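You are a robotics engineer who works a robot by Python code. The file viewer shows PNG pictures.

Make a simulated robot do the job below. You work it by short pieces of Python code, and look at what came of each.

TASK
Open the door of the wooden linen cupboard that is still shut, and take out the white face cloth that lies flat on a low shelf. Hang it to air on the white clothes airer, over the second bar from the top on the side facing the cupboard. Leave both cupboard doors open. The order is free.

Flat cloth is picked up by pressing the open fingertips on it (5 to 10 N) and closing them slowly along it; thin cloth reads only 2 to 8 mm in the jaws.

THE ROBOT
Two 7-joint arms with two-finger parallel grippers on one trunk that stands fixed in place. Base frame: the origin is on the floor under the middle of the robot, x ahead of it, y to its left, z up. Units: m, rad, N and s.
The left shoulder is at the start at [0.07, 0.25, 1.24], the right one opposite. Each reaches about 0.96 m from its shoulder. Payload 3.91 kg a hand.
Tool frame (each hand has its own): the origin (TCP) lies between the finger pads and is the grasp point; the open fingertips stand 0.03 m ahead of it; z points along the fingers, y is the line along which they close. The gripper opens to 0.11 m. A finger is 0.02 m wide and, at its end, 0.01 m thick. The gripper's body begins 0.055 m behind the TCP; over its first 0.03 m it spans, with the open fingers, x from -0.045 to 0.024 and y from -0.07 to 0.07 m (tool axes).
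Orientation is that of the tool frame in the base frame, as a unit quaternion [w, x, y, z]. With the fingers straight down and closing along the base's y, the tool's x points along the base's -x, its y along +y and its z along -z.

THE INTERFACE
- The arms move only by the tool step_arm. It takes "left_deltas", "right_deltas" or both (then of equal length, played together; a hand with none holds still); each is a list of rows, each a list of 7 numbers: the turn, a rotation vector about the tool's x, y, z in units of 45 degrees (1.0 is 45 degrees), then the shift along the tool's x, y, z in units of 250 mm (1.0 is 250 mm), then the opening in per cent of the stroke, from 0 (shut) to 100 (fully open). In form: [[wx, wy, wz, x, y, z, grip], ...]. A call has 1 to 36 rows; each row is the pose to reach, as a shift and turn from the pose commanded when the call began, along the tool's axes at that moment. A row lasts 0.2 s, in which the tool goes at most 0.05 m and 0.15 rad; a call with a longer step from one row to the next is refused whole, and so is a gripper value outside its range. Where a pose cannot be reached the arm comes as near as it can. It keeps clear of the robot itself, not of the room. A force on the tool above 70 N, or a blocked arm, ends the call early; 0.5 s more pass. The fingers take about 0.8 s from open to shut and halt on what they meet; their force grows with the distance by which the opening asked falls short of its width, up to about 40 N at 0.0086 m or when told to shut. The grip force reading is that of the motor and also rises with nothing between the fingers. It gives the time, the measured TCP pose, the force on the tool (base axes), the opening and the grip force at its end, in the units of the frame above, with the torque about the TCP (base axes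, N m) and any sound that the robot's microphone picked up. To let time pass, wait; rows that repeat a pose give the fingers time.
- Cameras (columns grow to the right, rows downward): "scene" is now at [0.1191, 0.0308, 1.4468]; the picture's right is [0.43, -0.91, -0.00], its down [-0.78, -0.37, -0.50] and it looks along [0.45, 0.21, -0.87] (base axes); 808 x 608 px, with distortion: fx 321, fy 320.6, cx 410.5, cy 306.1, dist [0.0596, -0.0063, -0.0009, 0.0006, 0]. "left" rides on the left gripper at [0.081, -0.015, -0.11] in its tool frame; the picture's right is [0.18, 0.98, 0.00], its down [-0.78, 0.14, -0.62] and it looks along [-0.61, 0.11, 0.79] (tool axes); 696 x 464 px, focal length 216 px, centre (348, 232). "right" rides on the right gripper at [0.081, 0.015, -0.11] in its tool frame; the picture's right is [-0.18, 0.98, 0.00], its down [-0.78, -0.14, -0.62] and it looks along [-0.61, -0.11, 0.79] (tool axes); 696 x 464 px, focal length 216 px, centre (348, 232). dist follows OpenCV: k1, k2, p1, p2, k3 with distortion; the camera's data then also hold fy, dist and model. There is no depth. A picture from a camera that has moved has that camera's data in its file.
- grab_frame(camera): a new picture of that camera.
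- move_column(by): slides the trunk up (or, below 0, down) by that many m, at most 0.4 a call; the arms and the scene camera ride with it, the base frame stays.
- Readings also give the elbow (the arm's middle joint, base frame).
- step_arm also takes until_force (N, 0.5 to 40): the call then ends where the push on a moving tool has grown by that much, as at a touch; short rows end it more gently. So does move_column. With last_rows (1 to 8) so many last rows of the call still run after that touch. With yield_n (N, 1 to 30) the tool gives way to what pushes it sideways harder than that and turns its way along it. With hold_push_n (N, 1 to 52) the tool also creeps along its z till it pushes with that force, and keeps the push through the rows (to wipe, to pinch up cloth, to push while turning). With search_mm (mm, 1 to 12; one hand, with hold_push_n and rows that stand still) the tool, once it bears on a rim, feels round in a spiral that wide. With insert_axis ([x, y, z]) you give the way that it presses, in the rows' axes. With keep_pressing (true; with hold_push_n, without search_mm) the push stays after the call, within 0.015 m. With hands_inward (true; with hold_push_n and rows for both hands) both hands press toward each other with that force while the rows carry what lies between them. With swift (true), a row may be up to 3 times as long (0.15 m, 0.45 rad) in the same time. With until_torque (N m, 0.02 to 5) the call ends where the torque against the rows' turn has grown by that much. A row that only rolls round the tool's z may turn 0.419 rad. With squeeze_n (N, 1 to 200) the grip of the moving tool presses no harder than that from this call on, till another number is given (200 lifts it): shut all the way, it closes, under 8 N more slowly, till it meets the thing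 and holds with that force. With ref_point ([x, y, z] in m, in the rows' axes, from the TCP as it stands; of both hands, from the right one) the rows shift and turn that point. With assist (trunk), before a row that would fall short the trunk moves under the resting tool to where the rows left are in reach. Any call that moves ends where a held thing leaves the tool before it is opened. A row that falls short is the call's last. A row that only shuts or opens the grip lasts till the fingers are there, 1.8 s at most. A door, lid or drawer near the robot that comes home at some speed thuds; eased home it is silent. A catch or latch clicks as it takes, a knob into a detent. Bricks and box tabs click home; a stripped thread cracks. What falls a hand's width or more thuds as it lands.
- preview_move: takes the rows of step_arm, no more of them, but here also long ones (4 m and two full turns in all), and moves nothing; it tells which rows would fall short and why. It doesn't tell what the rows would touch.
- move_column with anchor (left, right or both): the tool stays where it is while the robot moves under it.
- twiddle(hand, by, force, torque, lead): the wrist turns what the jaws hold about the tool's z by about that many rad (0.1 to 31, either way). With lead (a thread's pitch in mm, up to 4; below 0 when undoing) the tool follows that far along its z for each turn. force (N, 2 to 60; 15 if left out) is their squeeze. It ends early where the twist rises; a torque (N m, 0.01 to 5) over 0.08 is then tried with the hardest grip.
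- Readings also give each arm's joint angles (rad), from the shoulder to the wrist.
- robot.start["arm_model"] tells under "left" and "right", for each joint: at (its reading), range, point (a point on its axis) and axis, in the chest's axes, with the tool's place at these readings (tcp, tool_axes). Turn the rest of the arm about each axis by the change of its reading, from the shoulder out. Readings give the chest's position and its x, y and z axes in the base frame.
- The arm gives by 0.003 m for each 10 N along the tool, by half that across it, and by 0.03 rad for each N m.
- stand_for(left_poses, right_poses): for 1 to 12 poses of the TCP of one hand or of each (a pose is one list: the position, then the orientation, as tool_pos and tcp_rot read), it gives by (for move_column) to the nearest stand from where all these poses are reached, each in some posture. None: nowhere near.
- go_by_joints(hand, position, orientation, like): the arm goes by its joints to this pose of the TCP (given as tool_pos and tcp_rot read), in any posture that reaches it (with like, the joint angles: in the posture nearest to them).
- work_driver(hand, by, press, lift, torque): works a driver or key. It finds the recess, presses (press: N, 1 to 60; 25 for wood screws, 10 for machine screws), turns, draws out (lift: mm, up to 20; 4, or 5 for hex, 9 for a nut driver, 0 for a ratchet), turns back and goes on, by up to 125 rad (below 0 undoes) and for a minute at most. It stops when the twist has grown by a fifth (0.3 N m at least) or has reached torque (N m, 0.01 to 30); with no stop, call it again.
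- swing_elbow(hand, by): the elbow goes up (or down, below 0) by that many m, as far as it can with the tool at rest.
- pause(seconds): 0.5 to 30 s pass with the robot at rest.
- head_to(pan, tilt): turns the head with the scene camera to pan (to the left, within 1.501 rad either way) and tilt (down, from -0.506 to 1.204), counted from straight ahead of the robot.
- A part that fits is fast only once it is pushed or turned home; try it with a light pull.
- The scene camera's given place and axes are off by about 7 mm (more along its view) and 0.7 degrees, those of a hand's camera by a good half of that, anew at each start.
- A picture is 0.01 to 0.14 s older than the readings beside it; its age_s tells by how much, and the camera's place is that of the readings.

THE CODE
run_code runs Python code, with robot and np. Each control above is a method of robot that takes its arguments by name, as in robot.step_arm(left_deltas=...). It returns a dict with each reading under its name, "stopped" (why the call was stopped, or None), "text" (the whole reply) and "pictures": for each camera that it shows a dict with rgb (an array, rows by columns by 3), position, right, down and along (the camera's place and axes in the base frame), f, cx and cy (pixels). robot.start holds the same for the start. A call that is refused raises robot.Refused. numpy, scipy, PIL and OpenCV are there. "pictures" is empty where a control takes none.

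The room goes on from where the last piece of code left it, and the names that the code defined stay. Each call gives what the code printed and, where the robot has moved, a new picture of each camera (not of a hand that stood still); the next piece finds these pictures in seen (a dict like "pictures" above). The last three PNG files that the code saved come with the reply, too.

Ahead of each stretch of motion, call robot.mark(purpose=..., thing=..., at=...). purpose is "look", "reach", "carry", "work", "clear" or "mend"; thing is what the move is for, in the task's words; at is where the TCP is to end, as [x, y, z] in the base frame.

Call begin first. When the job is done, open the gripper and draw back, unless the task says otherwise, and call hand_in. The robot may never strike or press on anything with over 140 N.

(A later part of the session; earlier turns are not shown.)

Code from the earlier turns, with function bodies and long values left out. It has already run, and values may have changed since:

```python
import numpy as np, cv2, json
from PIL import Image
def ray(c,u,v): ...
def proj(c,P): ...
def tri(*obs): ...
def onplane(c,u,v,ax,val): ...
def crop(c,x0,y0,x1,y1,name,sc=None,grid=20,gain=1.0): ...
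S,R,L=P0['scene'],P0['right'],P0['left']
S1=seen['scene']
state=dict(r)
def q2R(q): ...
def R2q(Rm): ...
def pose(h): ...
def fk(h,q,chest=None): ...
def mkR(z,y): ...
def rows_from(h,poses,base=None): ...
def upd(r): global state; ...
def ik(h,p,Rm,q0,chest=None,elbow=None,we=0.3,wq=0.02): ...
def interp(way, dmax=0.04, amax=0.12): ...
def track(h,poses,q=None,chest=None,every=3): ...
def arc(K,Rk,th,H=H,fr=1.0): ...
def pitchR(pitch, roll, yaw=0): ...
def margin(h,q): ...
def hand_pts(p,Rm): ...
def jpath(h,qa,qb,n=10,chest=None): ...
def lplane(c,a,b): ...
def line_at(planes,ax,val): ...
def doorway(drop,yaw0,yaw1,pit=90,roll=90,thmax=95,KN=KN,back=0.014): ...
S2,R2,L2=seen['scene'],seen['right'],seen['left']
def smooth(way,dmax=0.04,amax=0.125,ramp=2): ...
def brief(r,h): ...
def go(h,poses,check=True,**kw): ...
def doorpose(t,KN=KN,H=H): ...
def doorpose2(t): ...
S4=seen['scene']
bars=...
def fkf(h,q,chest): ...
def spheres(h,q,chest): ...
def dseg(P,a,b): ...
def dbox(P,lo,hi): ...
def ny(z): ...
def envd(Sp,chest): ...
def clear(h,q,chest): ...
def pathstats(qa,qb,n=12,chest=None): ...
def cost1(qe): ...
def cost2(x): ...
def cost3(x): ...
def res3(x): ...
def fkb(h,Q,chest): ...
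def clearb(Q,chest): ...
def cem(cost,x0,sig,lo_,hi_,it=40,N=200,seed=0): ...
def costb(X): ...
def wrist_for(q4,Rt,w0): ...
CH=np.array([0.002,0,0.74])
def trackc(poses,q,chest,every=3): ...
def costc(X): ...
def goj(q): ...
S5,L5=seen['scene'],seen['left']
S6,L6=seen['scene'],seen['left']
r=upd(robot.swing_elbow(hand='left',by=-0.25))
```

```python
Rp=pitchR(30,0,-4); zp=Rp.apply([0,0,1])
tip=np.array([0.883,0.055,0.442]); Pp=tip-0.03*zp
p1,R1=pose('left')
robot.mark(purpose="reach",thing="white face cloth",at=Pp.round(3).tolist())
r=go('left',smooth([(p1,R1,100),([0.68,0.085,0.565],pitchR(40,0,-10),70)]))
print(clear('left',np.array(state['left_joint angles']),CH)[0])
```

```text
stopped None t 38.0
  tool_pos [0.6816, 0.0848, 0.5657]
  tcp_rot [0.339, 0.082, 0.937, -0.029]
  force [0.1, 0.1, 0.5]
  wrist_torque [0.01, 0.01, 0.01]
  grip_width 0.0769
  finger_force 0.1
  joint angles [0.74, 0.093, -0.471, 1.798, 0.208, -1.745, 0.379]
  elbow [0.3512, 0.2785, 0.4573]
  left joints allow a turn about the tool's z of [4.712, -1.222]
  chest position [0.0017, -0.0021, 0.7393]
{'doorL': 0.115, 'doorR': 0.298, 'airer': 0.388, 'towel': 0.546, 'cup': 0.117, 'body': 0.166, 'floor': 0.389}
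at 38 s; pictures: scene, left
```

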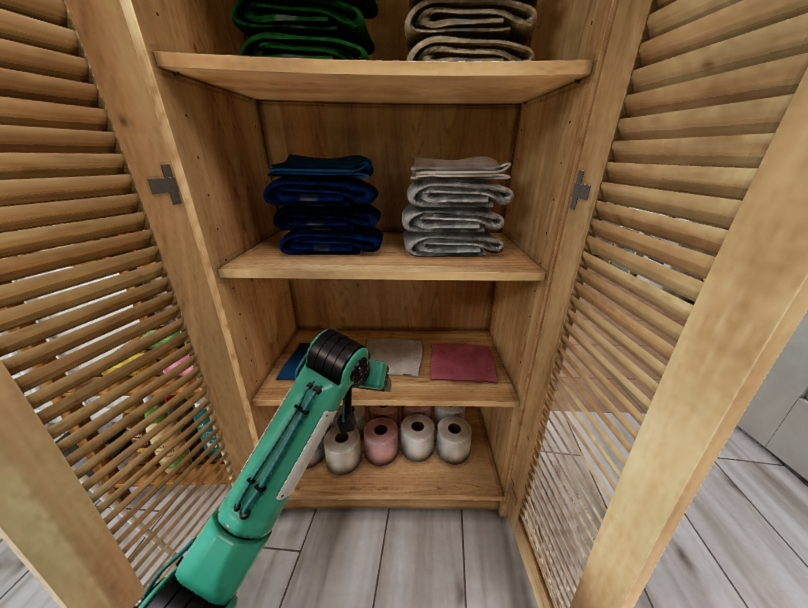

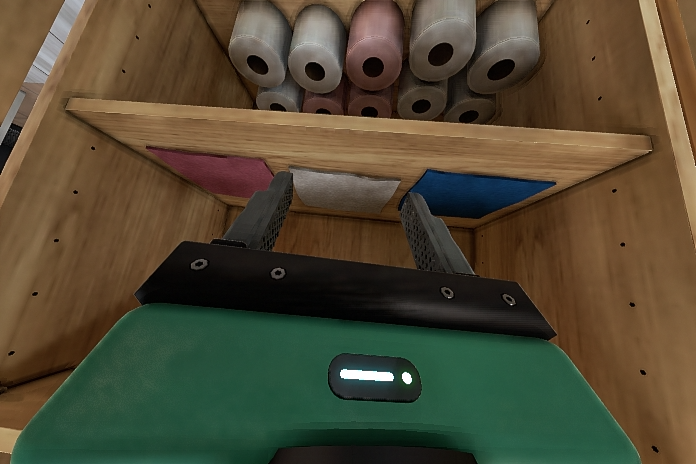

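```python
L7=seen['left']
print('FL',tri((L7,401.5,180.5),(L6,378.7,172.5),(L5,418.2,161),(L,311.5,188)))
p1,R1=pose('left')
pre=Pp+np.array([-0.004,0,0.025])
r=go('left',smooth([(p1,R1,70),([0.80,0.062,0.53],pitchR(33,0,-5),58),(pre,Rp,55)],dmax=0.035))
print(clear('left',np.array(state['left_joint angles']),CH)[0])
```

```text
FL (array([0.8563, 0.142 , 0.4388]), [[-2.0, -2.1], [-0.6, 0.9], [0.3, 1.1], [0.4, -0.3]])
stopped None t 40.4
  tool_pos [0.8638, 0.0554, 0.4938]
  tcp_rot [0.262, 0.033, 0.965, -0.009]
  force [0.3, -0.3, -0.5]
  wrist_torque [0.04, 0.01, -0.01]
  grip_width 0.0608
  finger_force 0.1
  joint angles [1.101, -0.105, -0.445, 0.794, 0.192, -1.344, 0.333]
  elbow [0.4328, 0.2019, 0.5763]
  left joints allow a turn about the tool's z of [3.665, -2.793]
  chest position [0.0034, -0.0023, 0.7394]
{'doorL': 0.178, 'doorR': 0.269, 'airer': 0.504, 'towel': 0.528, 'cup': 0.029, 'body': 0.205, 'floor': 0.469}
at 40 s; pictures: scene, left
```

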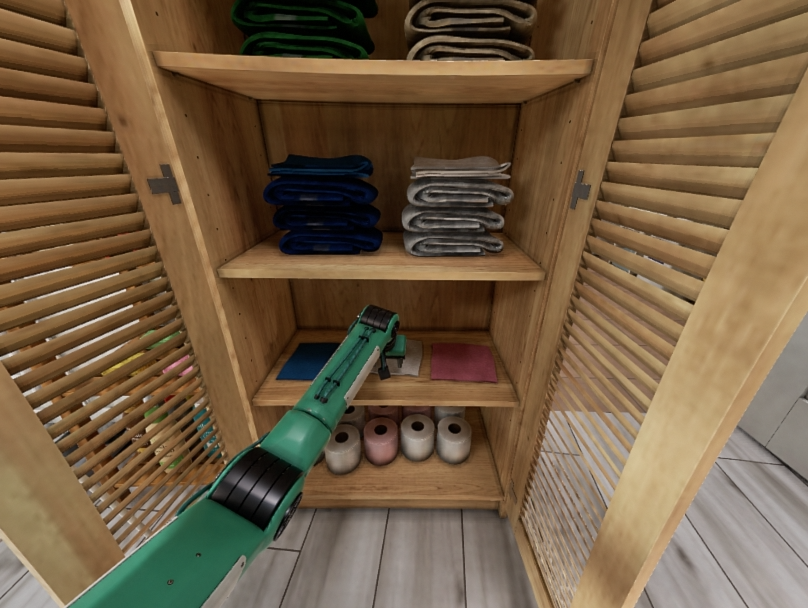

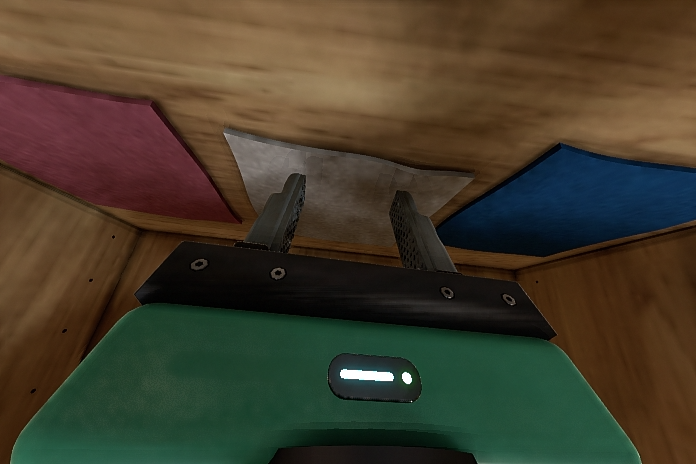

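```python
L8=seen['left']
crop(L8,200,100,500,260,'a.png',sc=4,gain=1.4)
print('FL',tri((L8,474,177),(L7,401.5,180.5),(L5,418.2,161),(L,311.5,188)))
print('FR',tri((L8,224,133),(L5,372.6,129.3),(L7,289,168)))
print('mid edge',onplane(L8,352,157,2,0.439))
```

```text
FL (array([0.8556, 0.142 , 0.4425]), [[2.0, -6.4], [-2.1, -0.1], [-0.4, 1.8], [0.3, -0.1]])
FR (array([ 0.8549, -0.0365,  0.4356]), [[-1.6, -5.6], [0.4, 2.4], [-2.5, -1.6]])
mid edge [0.8627 0.0536 0.439 ]
at 40 s; pictures: a.png
```

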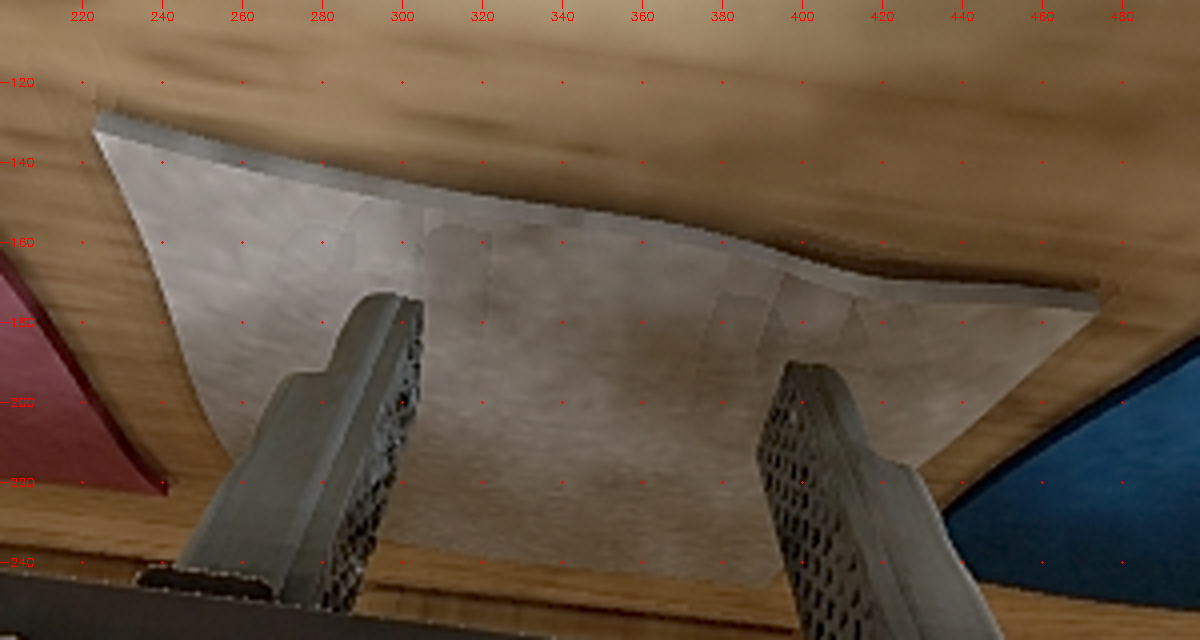

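```python
p1,R1=pose('left')
tgt=np.array([0.890,0.054,0.432])-0.03*zp
ps=[(p1+(tgt-p1)*np.array([min(1,s*1.6),min(1,s*1.6),s]),Rp,55) for s in np.linspace(0,1,10)[1:]]
robot.mark(purpose="reach",thing="white face cloth",at=(tgt+[0,0,0.01]).round(3).tolist())
r=go('left',ps,until_force=4)
```

```text
stopped stopped in row 8 (left hand): the force on the tool changed by as much as was asked; the commanded pose now lies on the row's line, as far along as the tool got t 42.5
  tool_pos [0.8752, 0.0564, 0.4727]
  tcp_rot [0.258, 0.033, 0.966, -0.009]
  force [-0.1, -0.4, 1.6]
  wrist_torque [-0.02, -0.02, -0.01]
  grip_width 0.0608
  finger_force 0.0
  joint angles [1.131, -0.124, -0.44, 0.672, 0.194, -1.265, 0.318]
  elbow [0.4361, 0.1917, 0.5878]
  left joints allow a turn about the tool's z of [3.491, -2.967]
  chest position [0.0032, -0.0023, 0.7394]
  stopped in row 8 (left hand) the force on the tool changed by as much as was asked; the commanded pose now lies on the row's line, as far along as the tool got
at 42 s; pictures: scene, left
```

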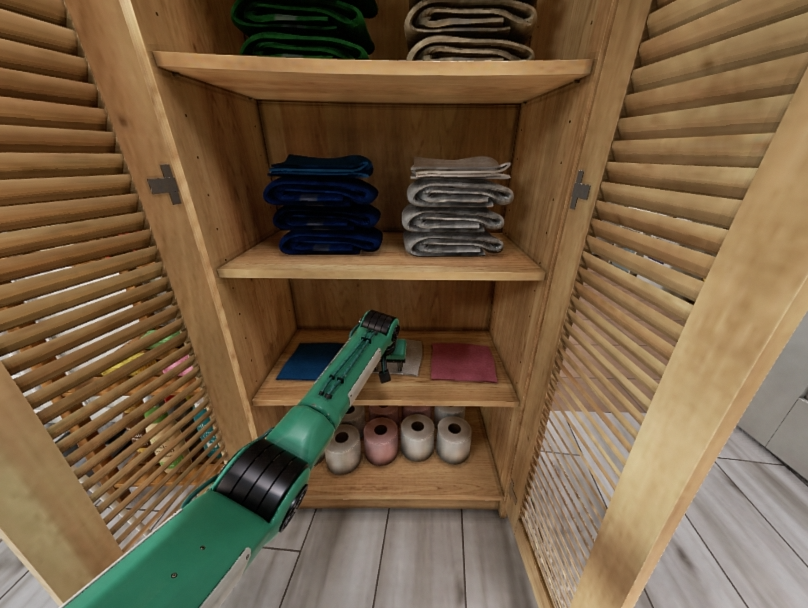

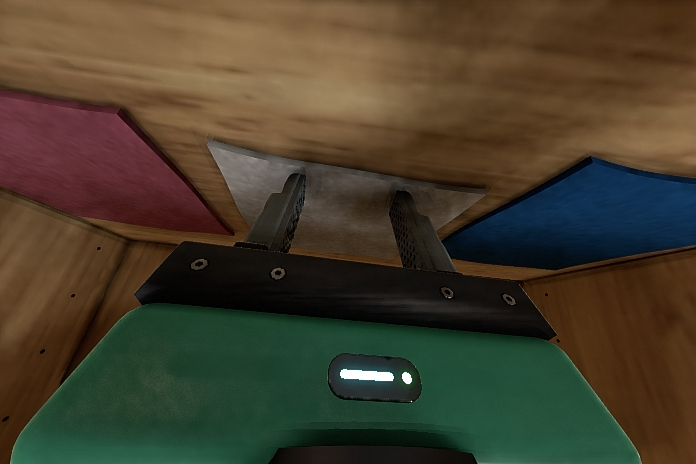

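```python
robot.mark(purpose="work",thing="white face cloth",at=state['left_tool_pos'])
rows=[[0,0,0,0,0,0,55]]*4+[[0,0,0,0,0,0,float(g)] for g in np.linspace(55,0,13)[1:]]+[[0,0,0,0,0,0,0]]*2
r=upd(robot.step_arm(left_deltas=rows,hold_push_n=7)); brief(r,'left')
```

```text
stopped None t 51.2
  tool_pos [0.8793, 0.0569, 0.4732]
  tcp_rot [0.262, 0.033, 0.965, -0.008]
  force [-0.9, -1.0, 6.0]
  wrist_torque [-0.01, -0.04, 0.02]
  grip_width 0.006
  finger_force 7.2
  joint angles [1.136, -0.127, -0.438, 0.651, 0.192, -1.243, 0.314]
  elbow [0.4386, 0.1878, 0.5886]
  left joints allow a turn about the tool's z of [3.491, -2.967]
  chest position [0.0021, -0.0021, 0.739]
at 51 s; pictures: scene, left
```

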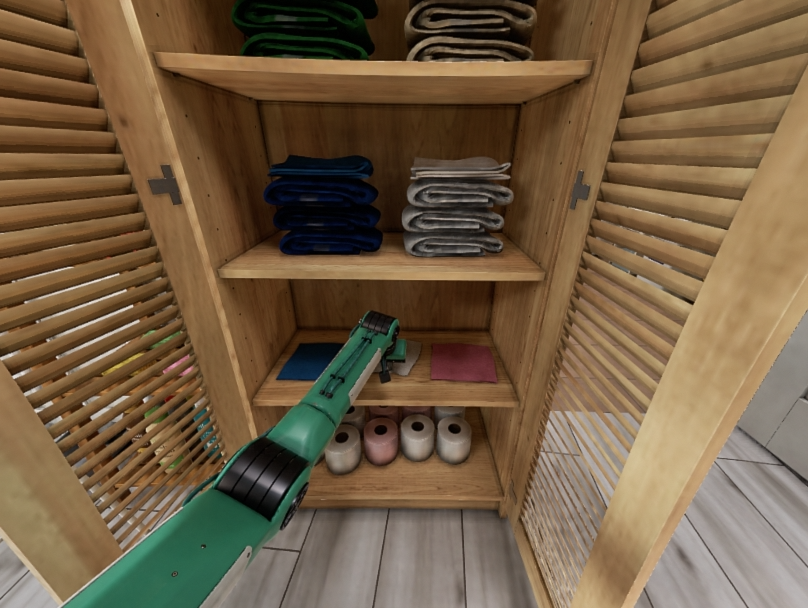

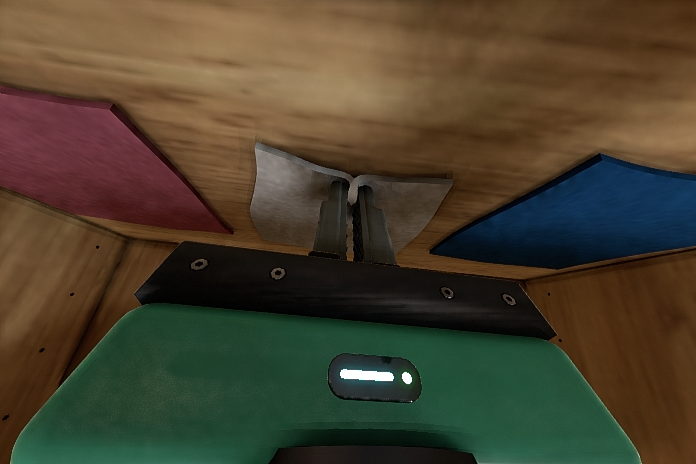

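```python
p1,R1=pose('left')
end=np.array([0.80,0.062,0.555])
robot.mark(purpose="carry",thing="white face cloth",at=end.tolist())
ps=smooth([(p1,R1,0),(p1+[-0.012,0,0.025],R1,0),(end,pitchR(38,0,-5),0)],dmax=0.02)
trackc(ps,np.array(state['left_joint angles']),CH,every=10)
r=go('left',ps)
```

```text
0 [0.88 0.06 0.48] [ 1.15 -0.13 -0.44  0.64  0.19 -1.24  0.31] el [0.44 0.19 0.6 ] wr [0.78 0.06 0.64] 0.0 0.0
7 [0.8  0.06 0.56] [ 0.95 -0.03 -0.46  1.28  0.15 -1.52  0.38] el [0.4  0.23 0.52] wr [0.68 0.07 0.7 ] 0.0 0.0
{'doorL': 0.152, 'doorR': 0.265, 'airer': 0.453, 'towel': 0.526, 'cup': 0.009, 'body': 0.184, 'floor': 0.451}
stopped None t 53.4
  tool_pos [0.7996, 0.0631, 0.5495]
  tcp_rot [0.321, 0.039, 0.946, -0.017]
  force [0.1, -1.3, -0.3]
  wrist_torque [0.0, 0.02, -0.04]
  grip_width 0.0055
  finger_force 6.9
  joint angles [0.935, -0.028, -0.452, 1.295, 0.15, -1.538, 0.379]
  elbow [0.4022, 0.2308, 0.5184]
  left joints allow a turn about the tool's z of [4.014, -1.571]
  chest position [0.0026, -0.002, 0.739]
at 53 s; pictures: scene, left
```

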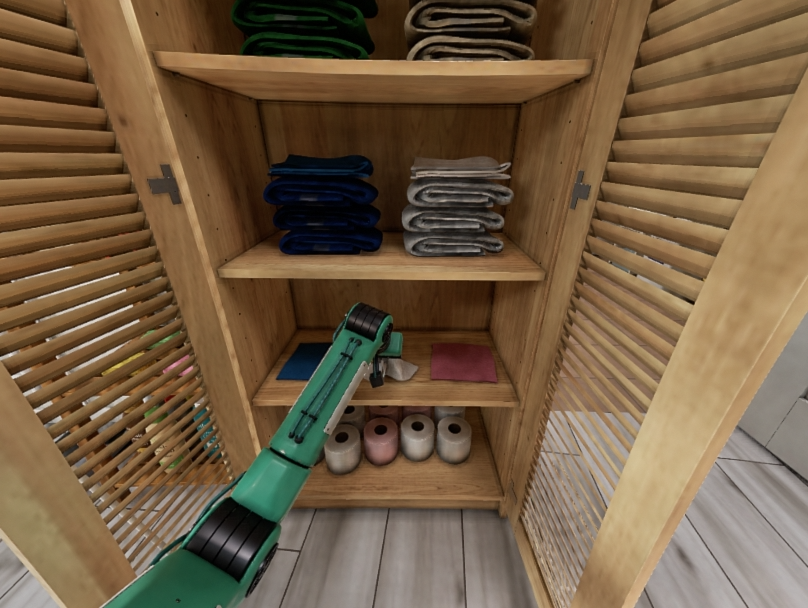

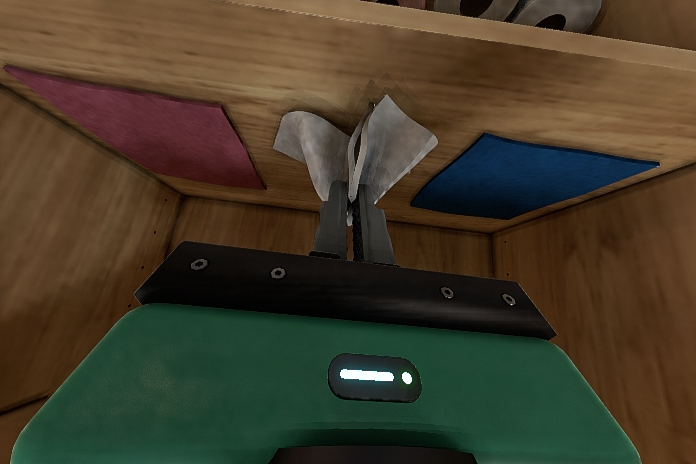

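```python
p1,R1=pose('left'); q=np.array(state['left_joint angles'])
carry=(np.array([0.53,0.16,0.64]),pitchR(65,0,0),0)
ps=smooth([(p1,R1,0),([0.70,0.08,0.61],pitchR(48,0,-5),0),carry],dmax=0.035)
qc=trackc(ps,q,CH,every=3)
for zs in (1.14,1.25,1.35):
    ch=np.array([0.002,0,zs]); dz=np.array([0,0,zs-0.739]); print('zs',zs)
    way=[(carry[0]+dz,carry[1],0),([0.38,0.27,1.02],pitchR(70,0,20),0),([0.24,0.42,1.02],pitchR(85,0,55),0),([0.2,0.60,1.07],pitchR(100,0,85),0),([0.2,0.77,1.11],pitchR(105,0,90),0)]
    trackc(smooth(way),qc,ch,every=4)
```

```text
0 [0.79 0.06 0.56] [ 0.92 -0.02 -0.45  1.33  0.15 -1.54  0.38] el [0.4  0.23 0.51] wr [0.67 0.07 0.71] 0.0 0.0
3 [0.71 0.08 0.61] [ 0.81  0.04 -0.47  1.72  0.1  -1.67  0.42] el [0.37 0.26 0.48] wr [0.58 0.09 0.74] 0.0 0.0
6 [0.62 0.11 0.63] [ 0.66  0.13 -0.48  2.11  0.01 -1.75  0.46] el [0.33 0.29 0.44] wr [0.46 0.12 0.74] 0.0 0.0
9 [0.54 0.15 0.64] [ 0.52  0.23 -0.48  2.4  -0.08 -1.77  0.5 ] el [0.28 0.33 0.41] wr [0.37 0.16 0.72] 0.0 0.0
10 [0.53 0.16 0.64] [ 0.5   0.25 -0.47  2.44 -0.1  -1.77  0.5 ] el [0.27 0.34 0.41] wr [0.36 0.16 0.72] 0.0 0.0
{'doorL': 0.093, 'doorR': 0.268, 'airer': 0.317, 'towel': 0.539, 'cup': 0.041, 'body': 0.128, 'floor': 0.338}
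zs 1.14
0 [0.52 0.17 1.04] [ 0.48  0.26 -0.47  2.47 -0.11 -1.79  0.51] el [0.26 0.34 0.8 ] wr [0.35 0.16 1.12] 0.0 0.0
4 [0.4  0.25 1.02] [ 0.49  0.48 -0.76  2.49 -0.46 -1.99  0.88] el [0.25 0.42 0.83] wr [0.32 0.14 1.07] 0.09 0.13
8 [0.29 0.35 1.02] [ 0.01  0.69 -0.85  2.49 -1.24 -1.99  1.19] el [0.08 0.49 0.82] wr [0.24 0.18 0.93] 0.126 0.26
12 [0.22 0.47 1.03] [-0.66  0.93 -0.13  2.49 -1.18 -1.99  1.53] el [-0.06  0.57  0.94] wr [0.21 0.32 0.91] 0.103 0.21
16 [0.2  0.62 1.07] [-0.84  0.69  0.74  2.49 -0.84 -1.67  1.29] el [-0.14  0.52  0.93] wr [0.21 0.46 1.01] 0.037 0.06
20 [0.2  0.76 1.11] [-0.85  0.7   1.07  2.28 -0.62 -1.4   1.26] el [-0.15  0.52  0.94] wr [0.2  0.57 1.06] 0.0 0.0
21 [0.2  0.77 1.11] [-0.85  0.71  1.09  2.24 -0.61 -1.37  1.26] el [-0.15  0.52  0.94] wr [0.2  0.59 1.06] 0.0 0.0
{'doorL': 0.024, 'doorR': 0.374, 'airer': 0.008, 'towel': -0.007, 'cup': 0.219, 'body': 0.023, 'floor': 0.733}
zs 1.25
0 [0.52 0.16 1.14] [ 0.46  0.26 -0.48  2.46 -0.12 -1.75  0.52] el [0.26 0.34 0.91] wr [0.35 0.16 1.22] 0.0 0.0
4 [0.43 0.23 1.04] [ 0.08  0.52 -0.63  2.49 -0.52 -1.52  0.9 ] el [0.11 0.44 0.9 ] wr [0.29 0.17 1.09] 0.037 0.04
8 [0.32 0.32 1.02] [-0.19  0.85 -0.87  2.49 -1.09 -1.78  1.48] el [0.03 0.54 0.98] wr [0.19 0.21 1.  ] 0.059 0.11
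12 [0.23 0.44 1.02] [-0.68  0.95 -0.45  2.49 -1.23 -1.99  1.72] el [-0.07  0.57  1.05] wr [0.15 0.28 0.98] 0.039 0.08
16 [0.2  0.58 1.06] [-1.03  0.84  0.32  2.49 -0.98 -1.96  1.66] el [-0.15  0.55  1.1 ] wr [0.18 0.39 1.03] 0.003 0.01
20 [0.2  0.73 1.1 ] [-1.12  0.81  0.77  2.22 -0.77 -1.66  1.72] el [-0.16  0.55  1.12] wr [0.2  0.55 1.05] 0.0 0.0
22 [0.2  0.77 1.11] [-1.13  0.82  0.84  2.13 -0.73 -1.57  1.74] el [-0.16  0.55  1.13] wr [0.2  0.59 1.06] 0.0 0.0
{'doorL': 0.07, 'doorR': 0.372, 'airer': 0.008, 'towel': -0.007, 'cup': 0.206, 'body': 0.014, 'floor': 0.821}
zs 1.35
0 [0.53 0.16 1.24] [ 0.46  0.26 -0.48  2.45 -0.11 -1.74  0.52] el [0.26 0.34 1.01] wr [0.35 0.16 1.32] 0.0 0.0
4 [0.47 0.2  1.11] [ 0.    0.42 -0.52  2.47 -0.4  -1.37  0.75] el [0.09 0.41 0.98] wr [0.3  0.18 1.18] 0.0 0.0
8 [0.38 0.27 1.02] [-0.48  0.5  -0.44  2.44 -0.89 -1.16  1.17] el [-0.08  0.44  1.03] wr [0.21 0.21 1.08] 0.0 0.0
12 [0.26 0.38 1.02] [-0.83  0.46 -0.27  2.43 -1.33 -1.31  1.59] el [-0.19  0.42  1.09] wr [0.14 0.24 1.05] 0.0 0.0
16 [0.21 0.5  1.04] [-0.87  0.4   0.04  2.33 -1.34 -1.51  1.71] el [-0.2   0.41  1.1 ] wr [0.15 0.32 1.03] 0.0 0.0
20 [0.2  0.65 1.08] [-0.82  0.49  0.41  2.16 -1.16 -1.53  1.69] el [-0.17  0.45  1.1 ] wr [0.19 0.47 1.04] 0.0 0.0
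24 [0.2  0.77 1.11] [-0.81  0.62  0.62  1.96 -1.01 -1.39  1.75] el [-0.15  0.49  1.12] wr [0.2  0.59 1.06] 0.0 0.0
{'doorL': 0.082, 'doorR': 0.37, 'airer': 0.009, 'towel': -0.007, 'cup': 0.226, 'body': 0.033, 'floor': 0.908}
at 53 s; pictures: none, as the robot has not moved
```

```python
carry=(np.array([0.52,0.15,0.60]),pitchR(60,0,0),0)
robot.mark(purpose="carry",thing="white face cloth",at=carry[0].tolist())
r=go('left',smooth([(p1,R1,0),([0.70,0.08,0.605],pitchR(46,0,-5),0),carry],dmax=0.033))
print(clear('left',np.array(state['left_joint angles']),CH)[0])
```

```text
stopped None t 56.2
  tool_pos [0.5201, 0.1483, 0.6018]
  tcp_rot [0.499, 0.006, 0.867, 0.001]
  force [0.2, 0.2, -0.3]
  wrist_torque [0.01, -0.02, 0.0]
  grip_width 0.0055
  finger_force 6.1
  joint angles [0.44, 0.25, -0.517, 2.438, -0.105, -1.792, 0.527]
  elbow [0.2556, 0.3416, 0.394]
  left joints allow a turn about the tool's z of [5.411, -1.047]
  chest position [0.0018, -0.0017, 0.7394]
{'doorL': 0.107, 'doorR': 0.358, 'airer': 0.314, 'towel': 0.553, 'cup': 0.261, 'body': 0.115, 'floor': 0.326}
at 56 s; pictures: scene, left
```

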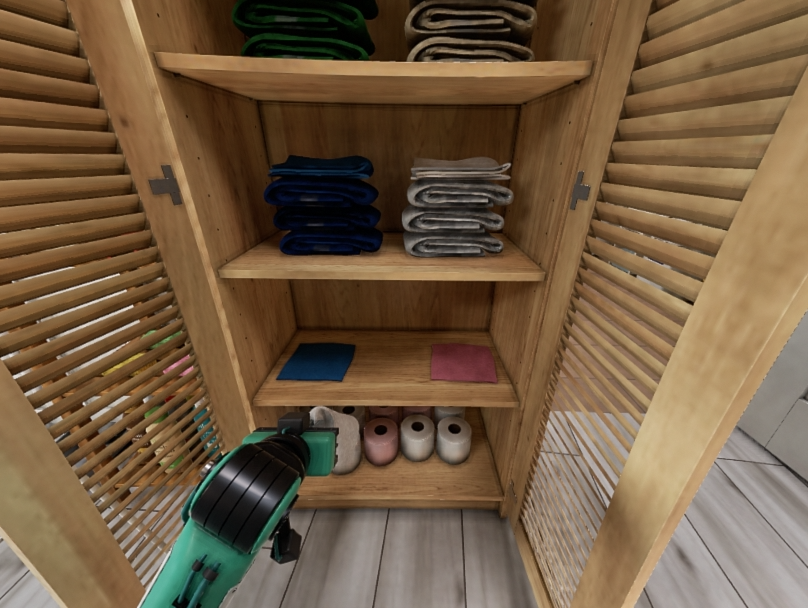

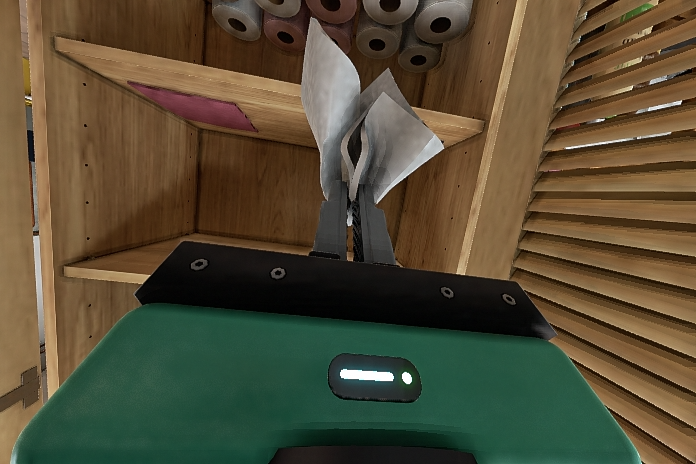

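```python
L9,S9=seen['left'],seen['scene']
g=robot.grab_frame(camera='right'); R9=g['pictures']['right']
print(proj(R9,state['left_tool_pos']))
crop(R9,170,0,350,120,'a.png',sc=7,grid=10)
crop(L9,270,0,470,250,'b.png',sc=4,gain=1.2)
crop(S9,260,380,400,500,'c.png',sc=7,grid=10)
```

```text
[242.05108659 111.89068775]
at 57 s; pictures: a.png, b.png, c.png
```

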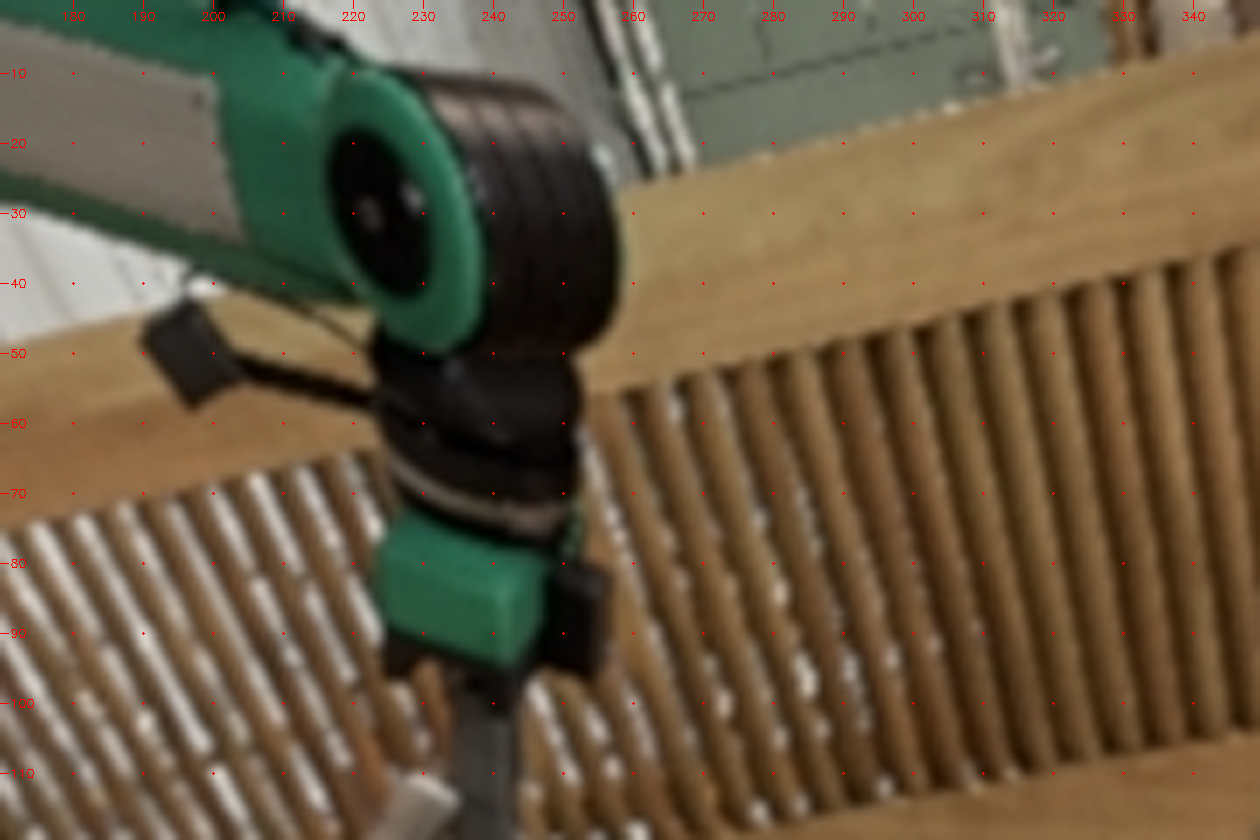

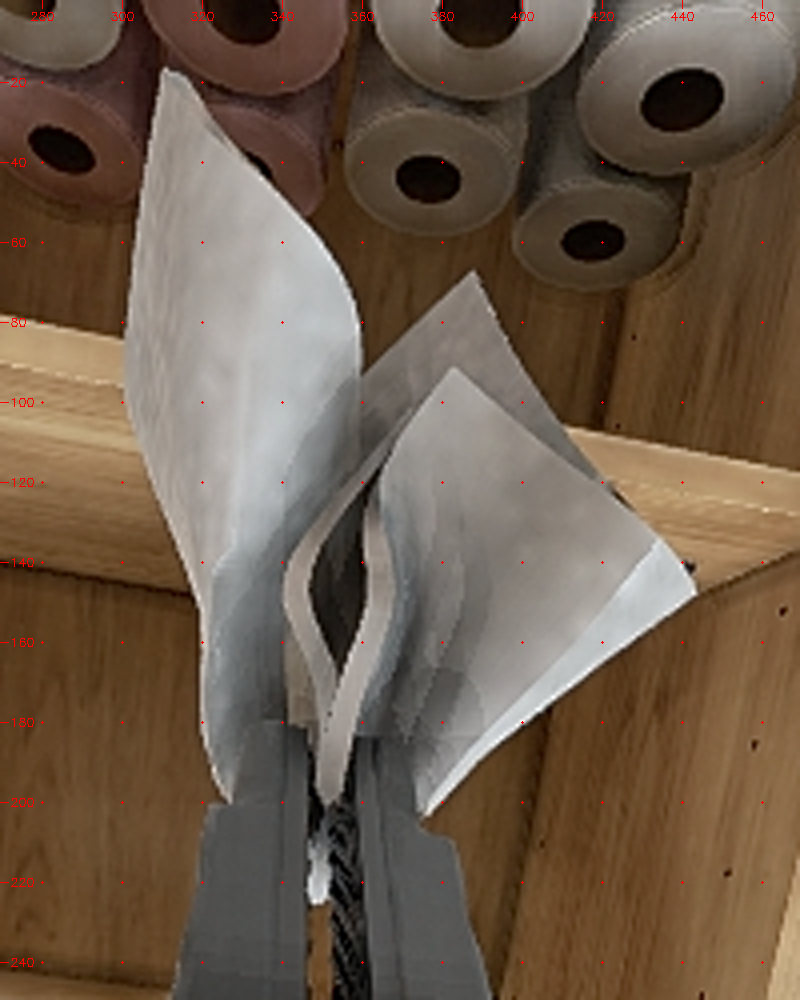

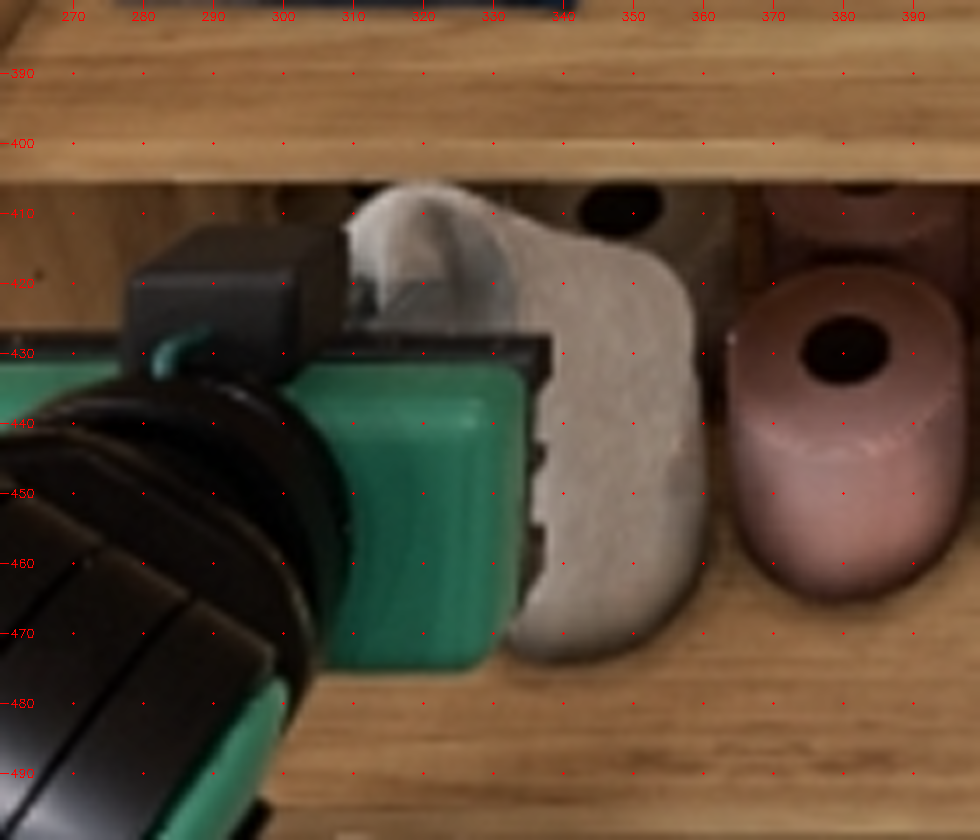

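```python
def virt(c,target,name,fov=30,size=800,up=(0,0,1),gain=1.0,marks=()):
    o=np.array(c['position']);a=np.array(target,float)-o;a/=np.linalg.norm(a);rt=np.cross(a,up);rt/=np.linalg.norm(rt);dn=np.cross(a,rt)
    f=size/2/np.tan(np.radians(fov/2));u,v=np.meshgrid(np.arange(size)-size/2,np.arange(size)-size/2)
    d=a+u[...,None]/f*rt+v[...,None]/f*dn
    x=d@c['right']/(d@c['along']);y=d@c['down']/(d@c['along'])
    if 'dist' in c:
        k1,k2,p1_,p2_,k3=c['dist'];r2=x*x+y*y;ff=1+k1*r2+k2*r2*r2
        x,y=x*ff+2*p1_*x*y+p2_*(r2+2*x*x),y*ff+p1_*(r2+2*y*y)+2*p2_*x*y
    im=cv2.remap(c['rgb'],(c['cx']+c['f']*x).astype(np.float32),(c['cy']+c.get('fy',c['f'])*y).astype(np.float32),cv2.INTER_CUBIC)
    if gain!=1: im=(255*(im/255.)**(1/gain)).astype(np.uint8)
    vc=dict(position=o,right=rt,down=dn,along=a,f=f,cx=size/2,cy=size/2,rgb=im.copy())
    for m in marks:
        p=proj(vc,m);cv2.circle(im,(int(p[0]),int(p[1])),2,(255,0,0),-1)
    Image.fromarray(im).save(name);return vc
p1,R1=pose('left');tp=p1+R1.apply([0,0,0.03])
V9=virt(R9,tp+[0,0,-0.04],'a.png',fov=28,marks=[tp+[dx,0,dz] for dx in (-0.05,0,0.05,0.1) for dz in (0,-0.05,-0.1,-0.15)])
```

```text
at 57 s; pictures: a.png
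```

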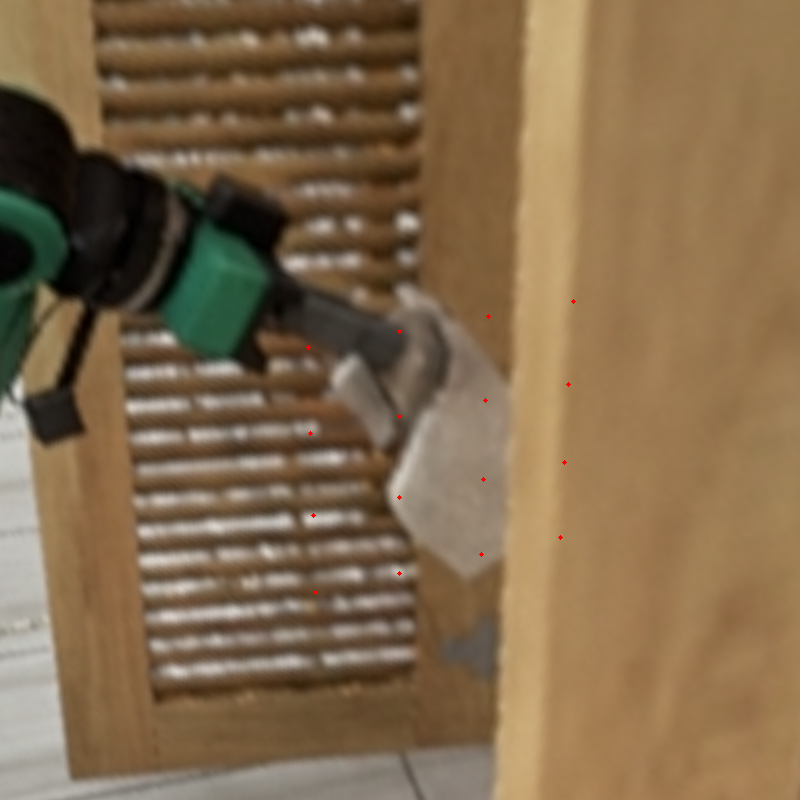

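```python
robot.mark(purpose="carry",thing="white face cloth",at=[0.52,0.148,1.0])
r=upd(robot.move_column(by=0.4)); brief(r,'left')
robot.mark(purpose="look",thing="white clothes airer",at=[0.52,0.148,1.0])
r=upd(robot.head_to(pan=1.25,tilt=0.5))
```

```text
stopped None t 62.6
  tool_pos [0.5214, 0.148, 1.0013]
  tcp_rot [0.499, 0.005, 0.867, 0.001]
  force [-1.0, 0.7, -0.5]
  wrist_torque [-0.02, 0.0, 0.02]
  grip_width 0.0055
  finger_force 6.5
  joint angles [0.442, 0.255, -0.522, 2.438, -0.103, -1.792, 0.536]
  elbow [0.2538, 0.3436, 0.7966]
  chest position [0.0032, -0.0014, 1.1405]
at 64 s; pictures: scene, right, left
```

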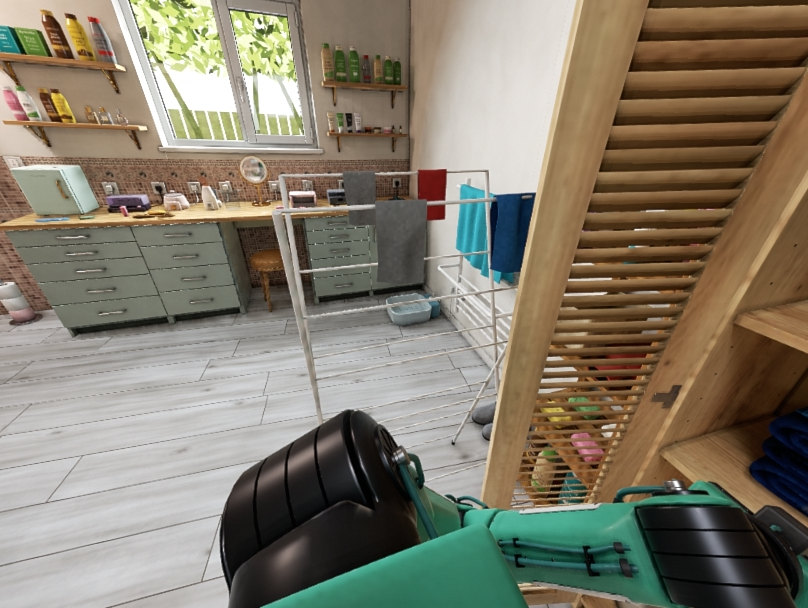

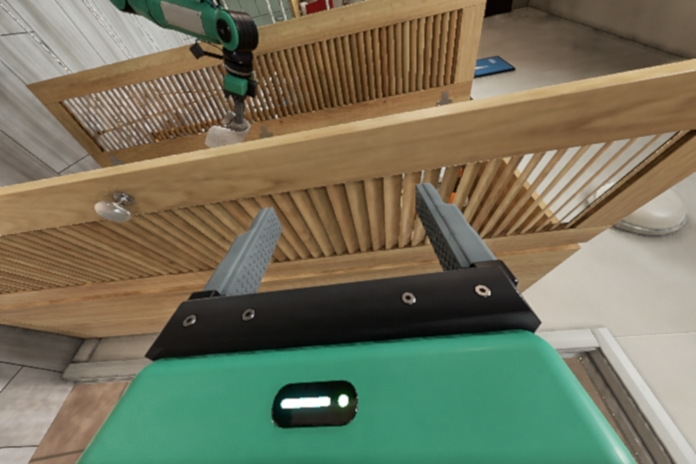

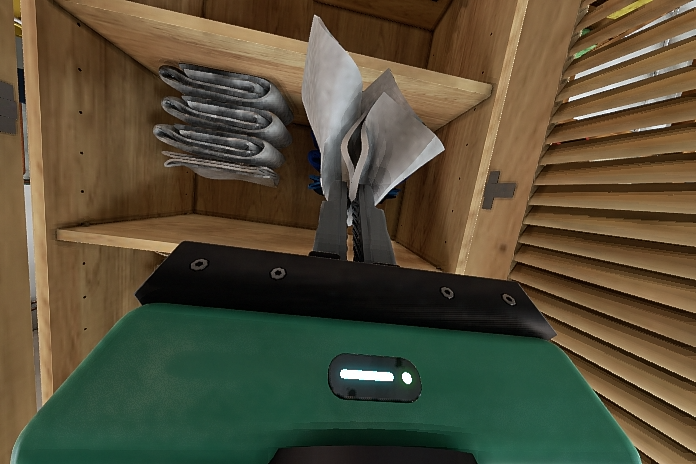

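```python
S10,R10,L10=seen['scene'],seen['right'],seen['left']
crop(S10,260,150,550,400,'a.png',sc=4)
p1,R1=pose('left');tp=p1+R1.apply([0,0,0.03])
V10=virt(R10,tp+[0,0,-0.04],'b.png',fov=28,marks=[tp+[dx,0,dz] for dx in (-0.05,0,0.05,0.1) for dz in (0,-0.05,-0.1,-0.15)])
```

```text
at 64 s; pictures: a.png, b.png
```

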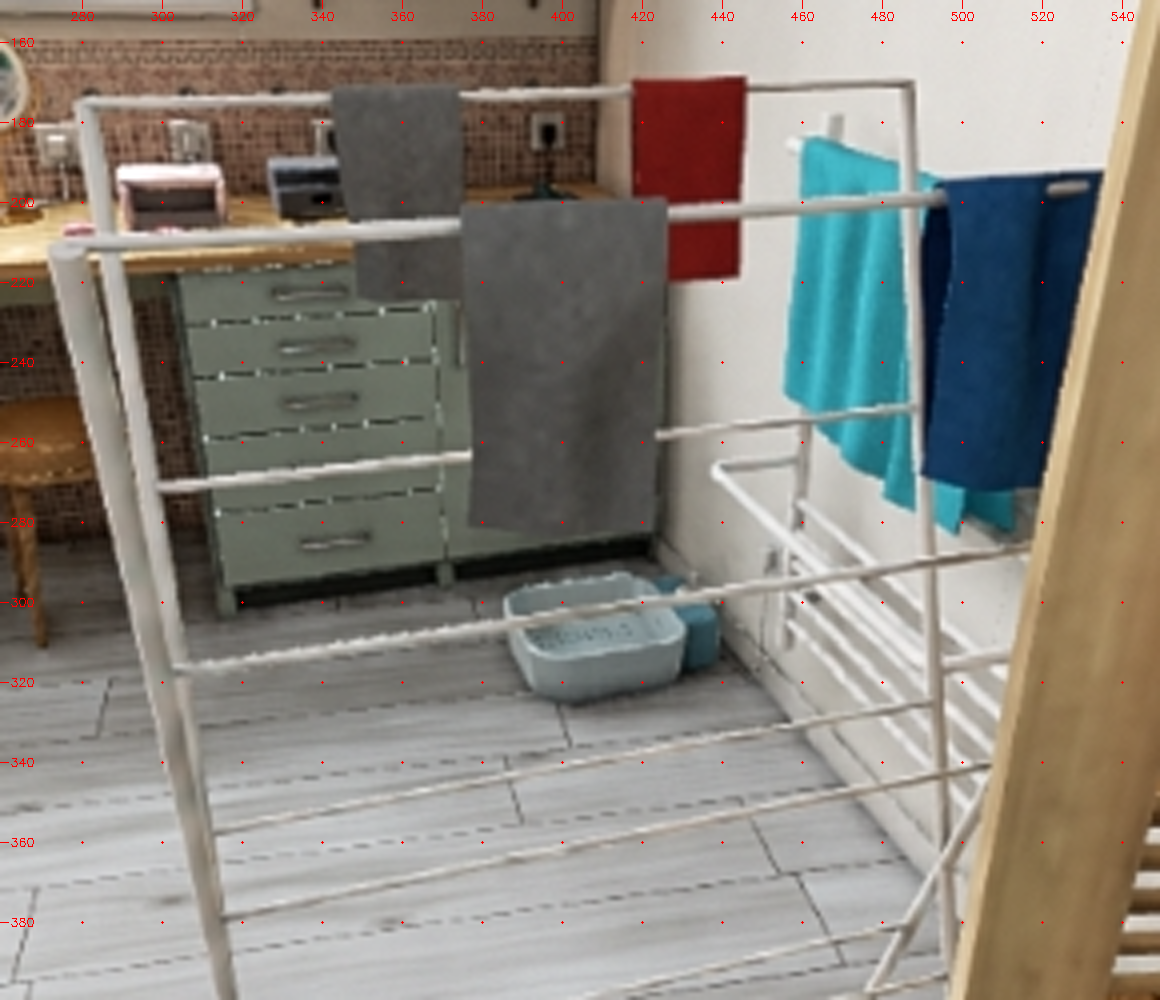

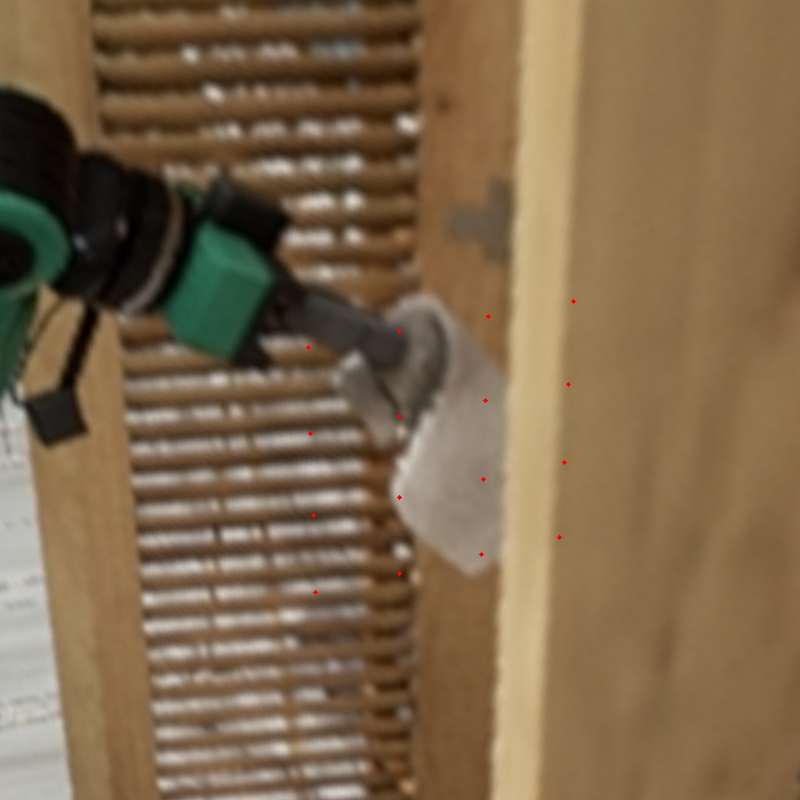

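```python
pl=[lplane(*a) for a in bars['n2']]+[lplane(S10,(304,317),(516,286.5))]
print('n2',line_at(pl,0,0.1),line_at(pl,0,0.2),line_at(pl,0,0.4))
print('n2 left end',tri((S10,303,317),(S2,262,102.5)))
pl=[lplane(S10,(280,210.5),(494,199)),lplane(S1,(424,217),(490,210.5))]
print('n1',line_at(pl,0,0.35))
for nm,uv in dict(post_top=(276,212),gtl=(375,201),gtr=(426,199),gbl=(377,280),gbm=(400,283),gbr=(422,280.5),btl=(495,195),bbl=(490,268),bbr=(519,271)).items(): print(nm,onplane(S10,*uv,1,0.628))
de=[lplane(S10,(577,0),(483,500)),lplane(S1,(546,130),(478,440)),lplane(S,(131,0),(318,328)),lplane(L,(400,83),(696,205))]
print('door edge',line_at(de,2,1.0))
```

```text
n2 (array([0.1  , 0.712, 1.053]), array([ 0.,  0., -0.])) (array([0.2  , 0.712, 1.052]), array([ 0.,  0., -0.])) (array([0.4  , 0.711, 1.05 ]), array([ 0.,  0., -0.]))
n2 left end (array([0.0548, 0.7117, 1.0544]), [[1.1, -0.2], [-1.6, -0.0]])
n1 (array([0.35 , 0.628, 1.284]), array([0., 0.]))
post_top [0.0479 0.628  1.2859]
gtl [0.2002 0.628  1.2938]
gtr [0.2893 0.628  1.2917]
gbl [0.1957 0.628  1.1538]
gbm [0.2399 0.628  1.1413]
gbr [0.2845 0.628  1.1401]
btl [0.4235 0.628  1.2899]
bbl [0.4331 0.628  1.1467]
bbr [0.5049 0.628  1.1304]
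door edge (array([0.385, 0.468, 1.   ]), array([ 0.0002, -0.0048,  0.0057,  0.0012]))
at 64 s; pictures: none, as the robot has not moved
```

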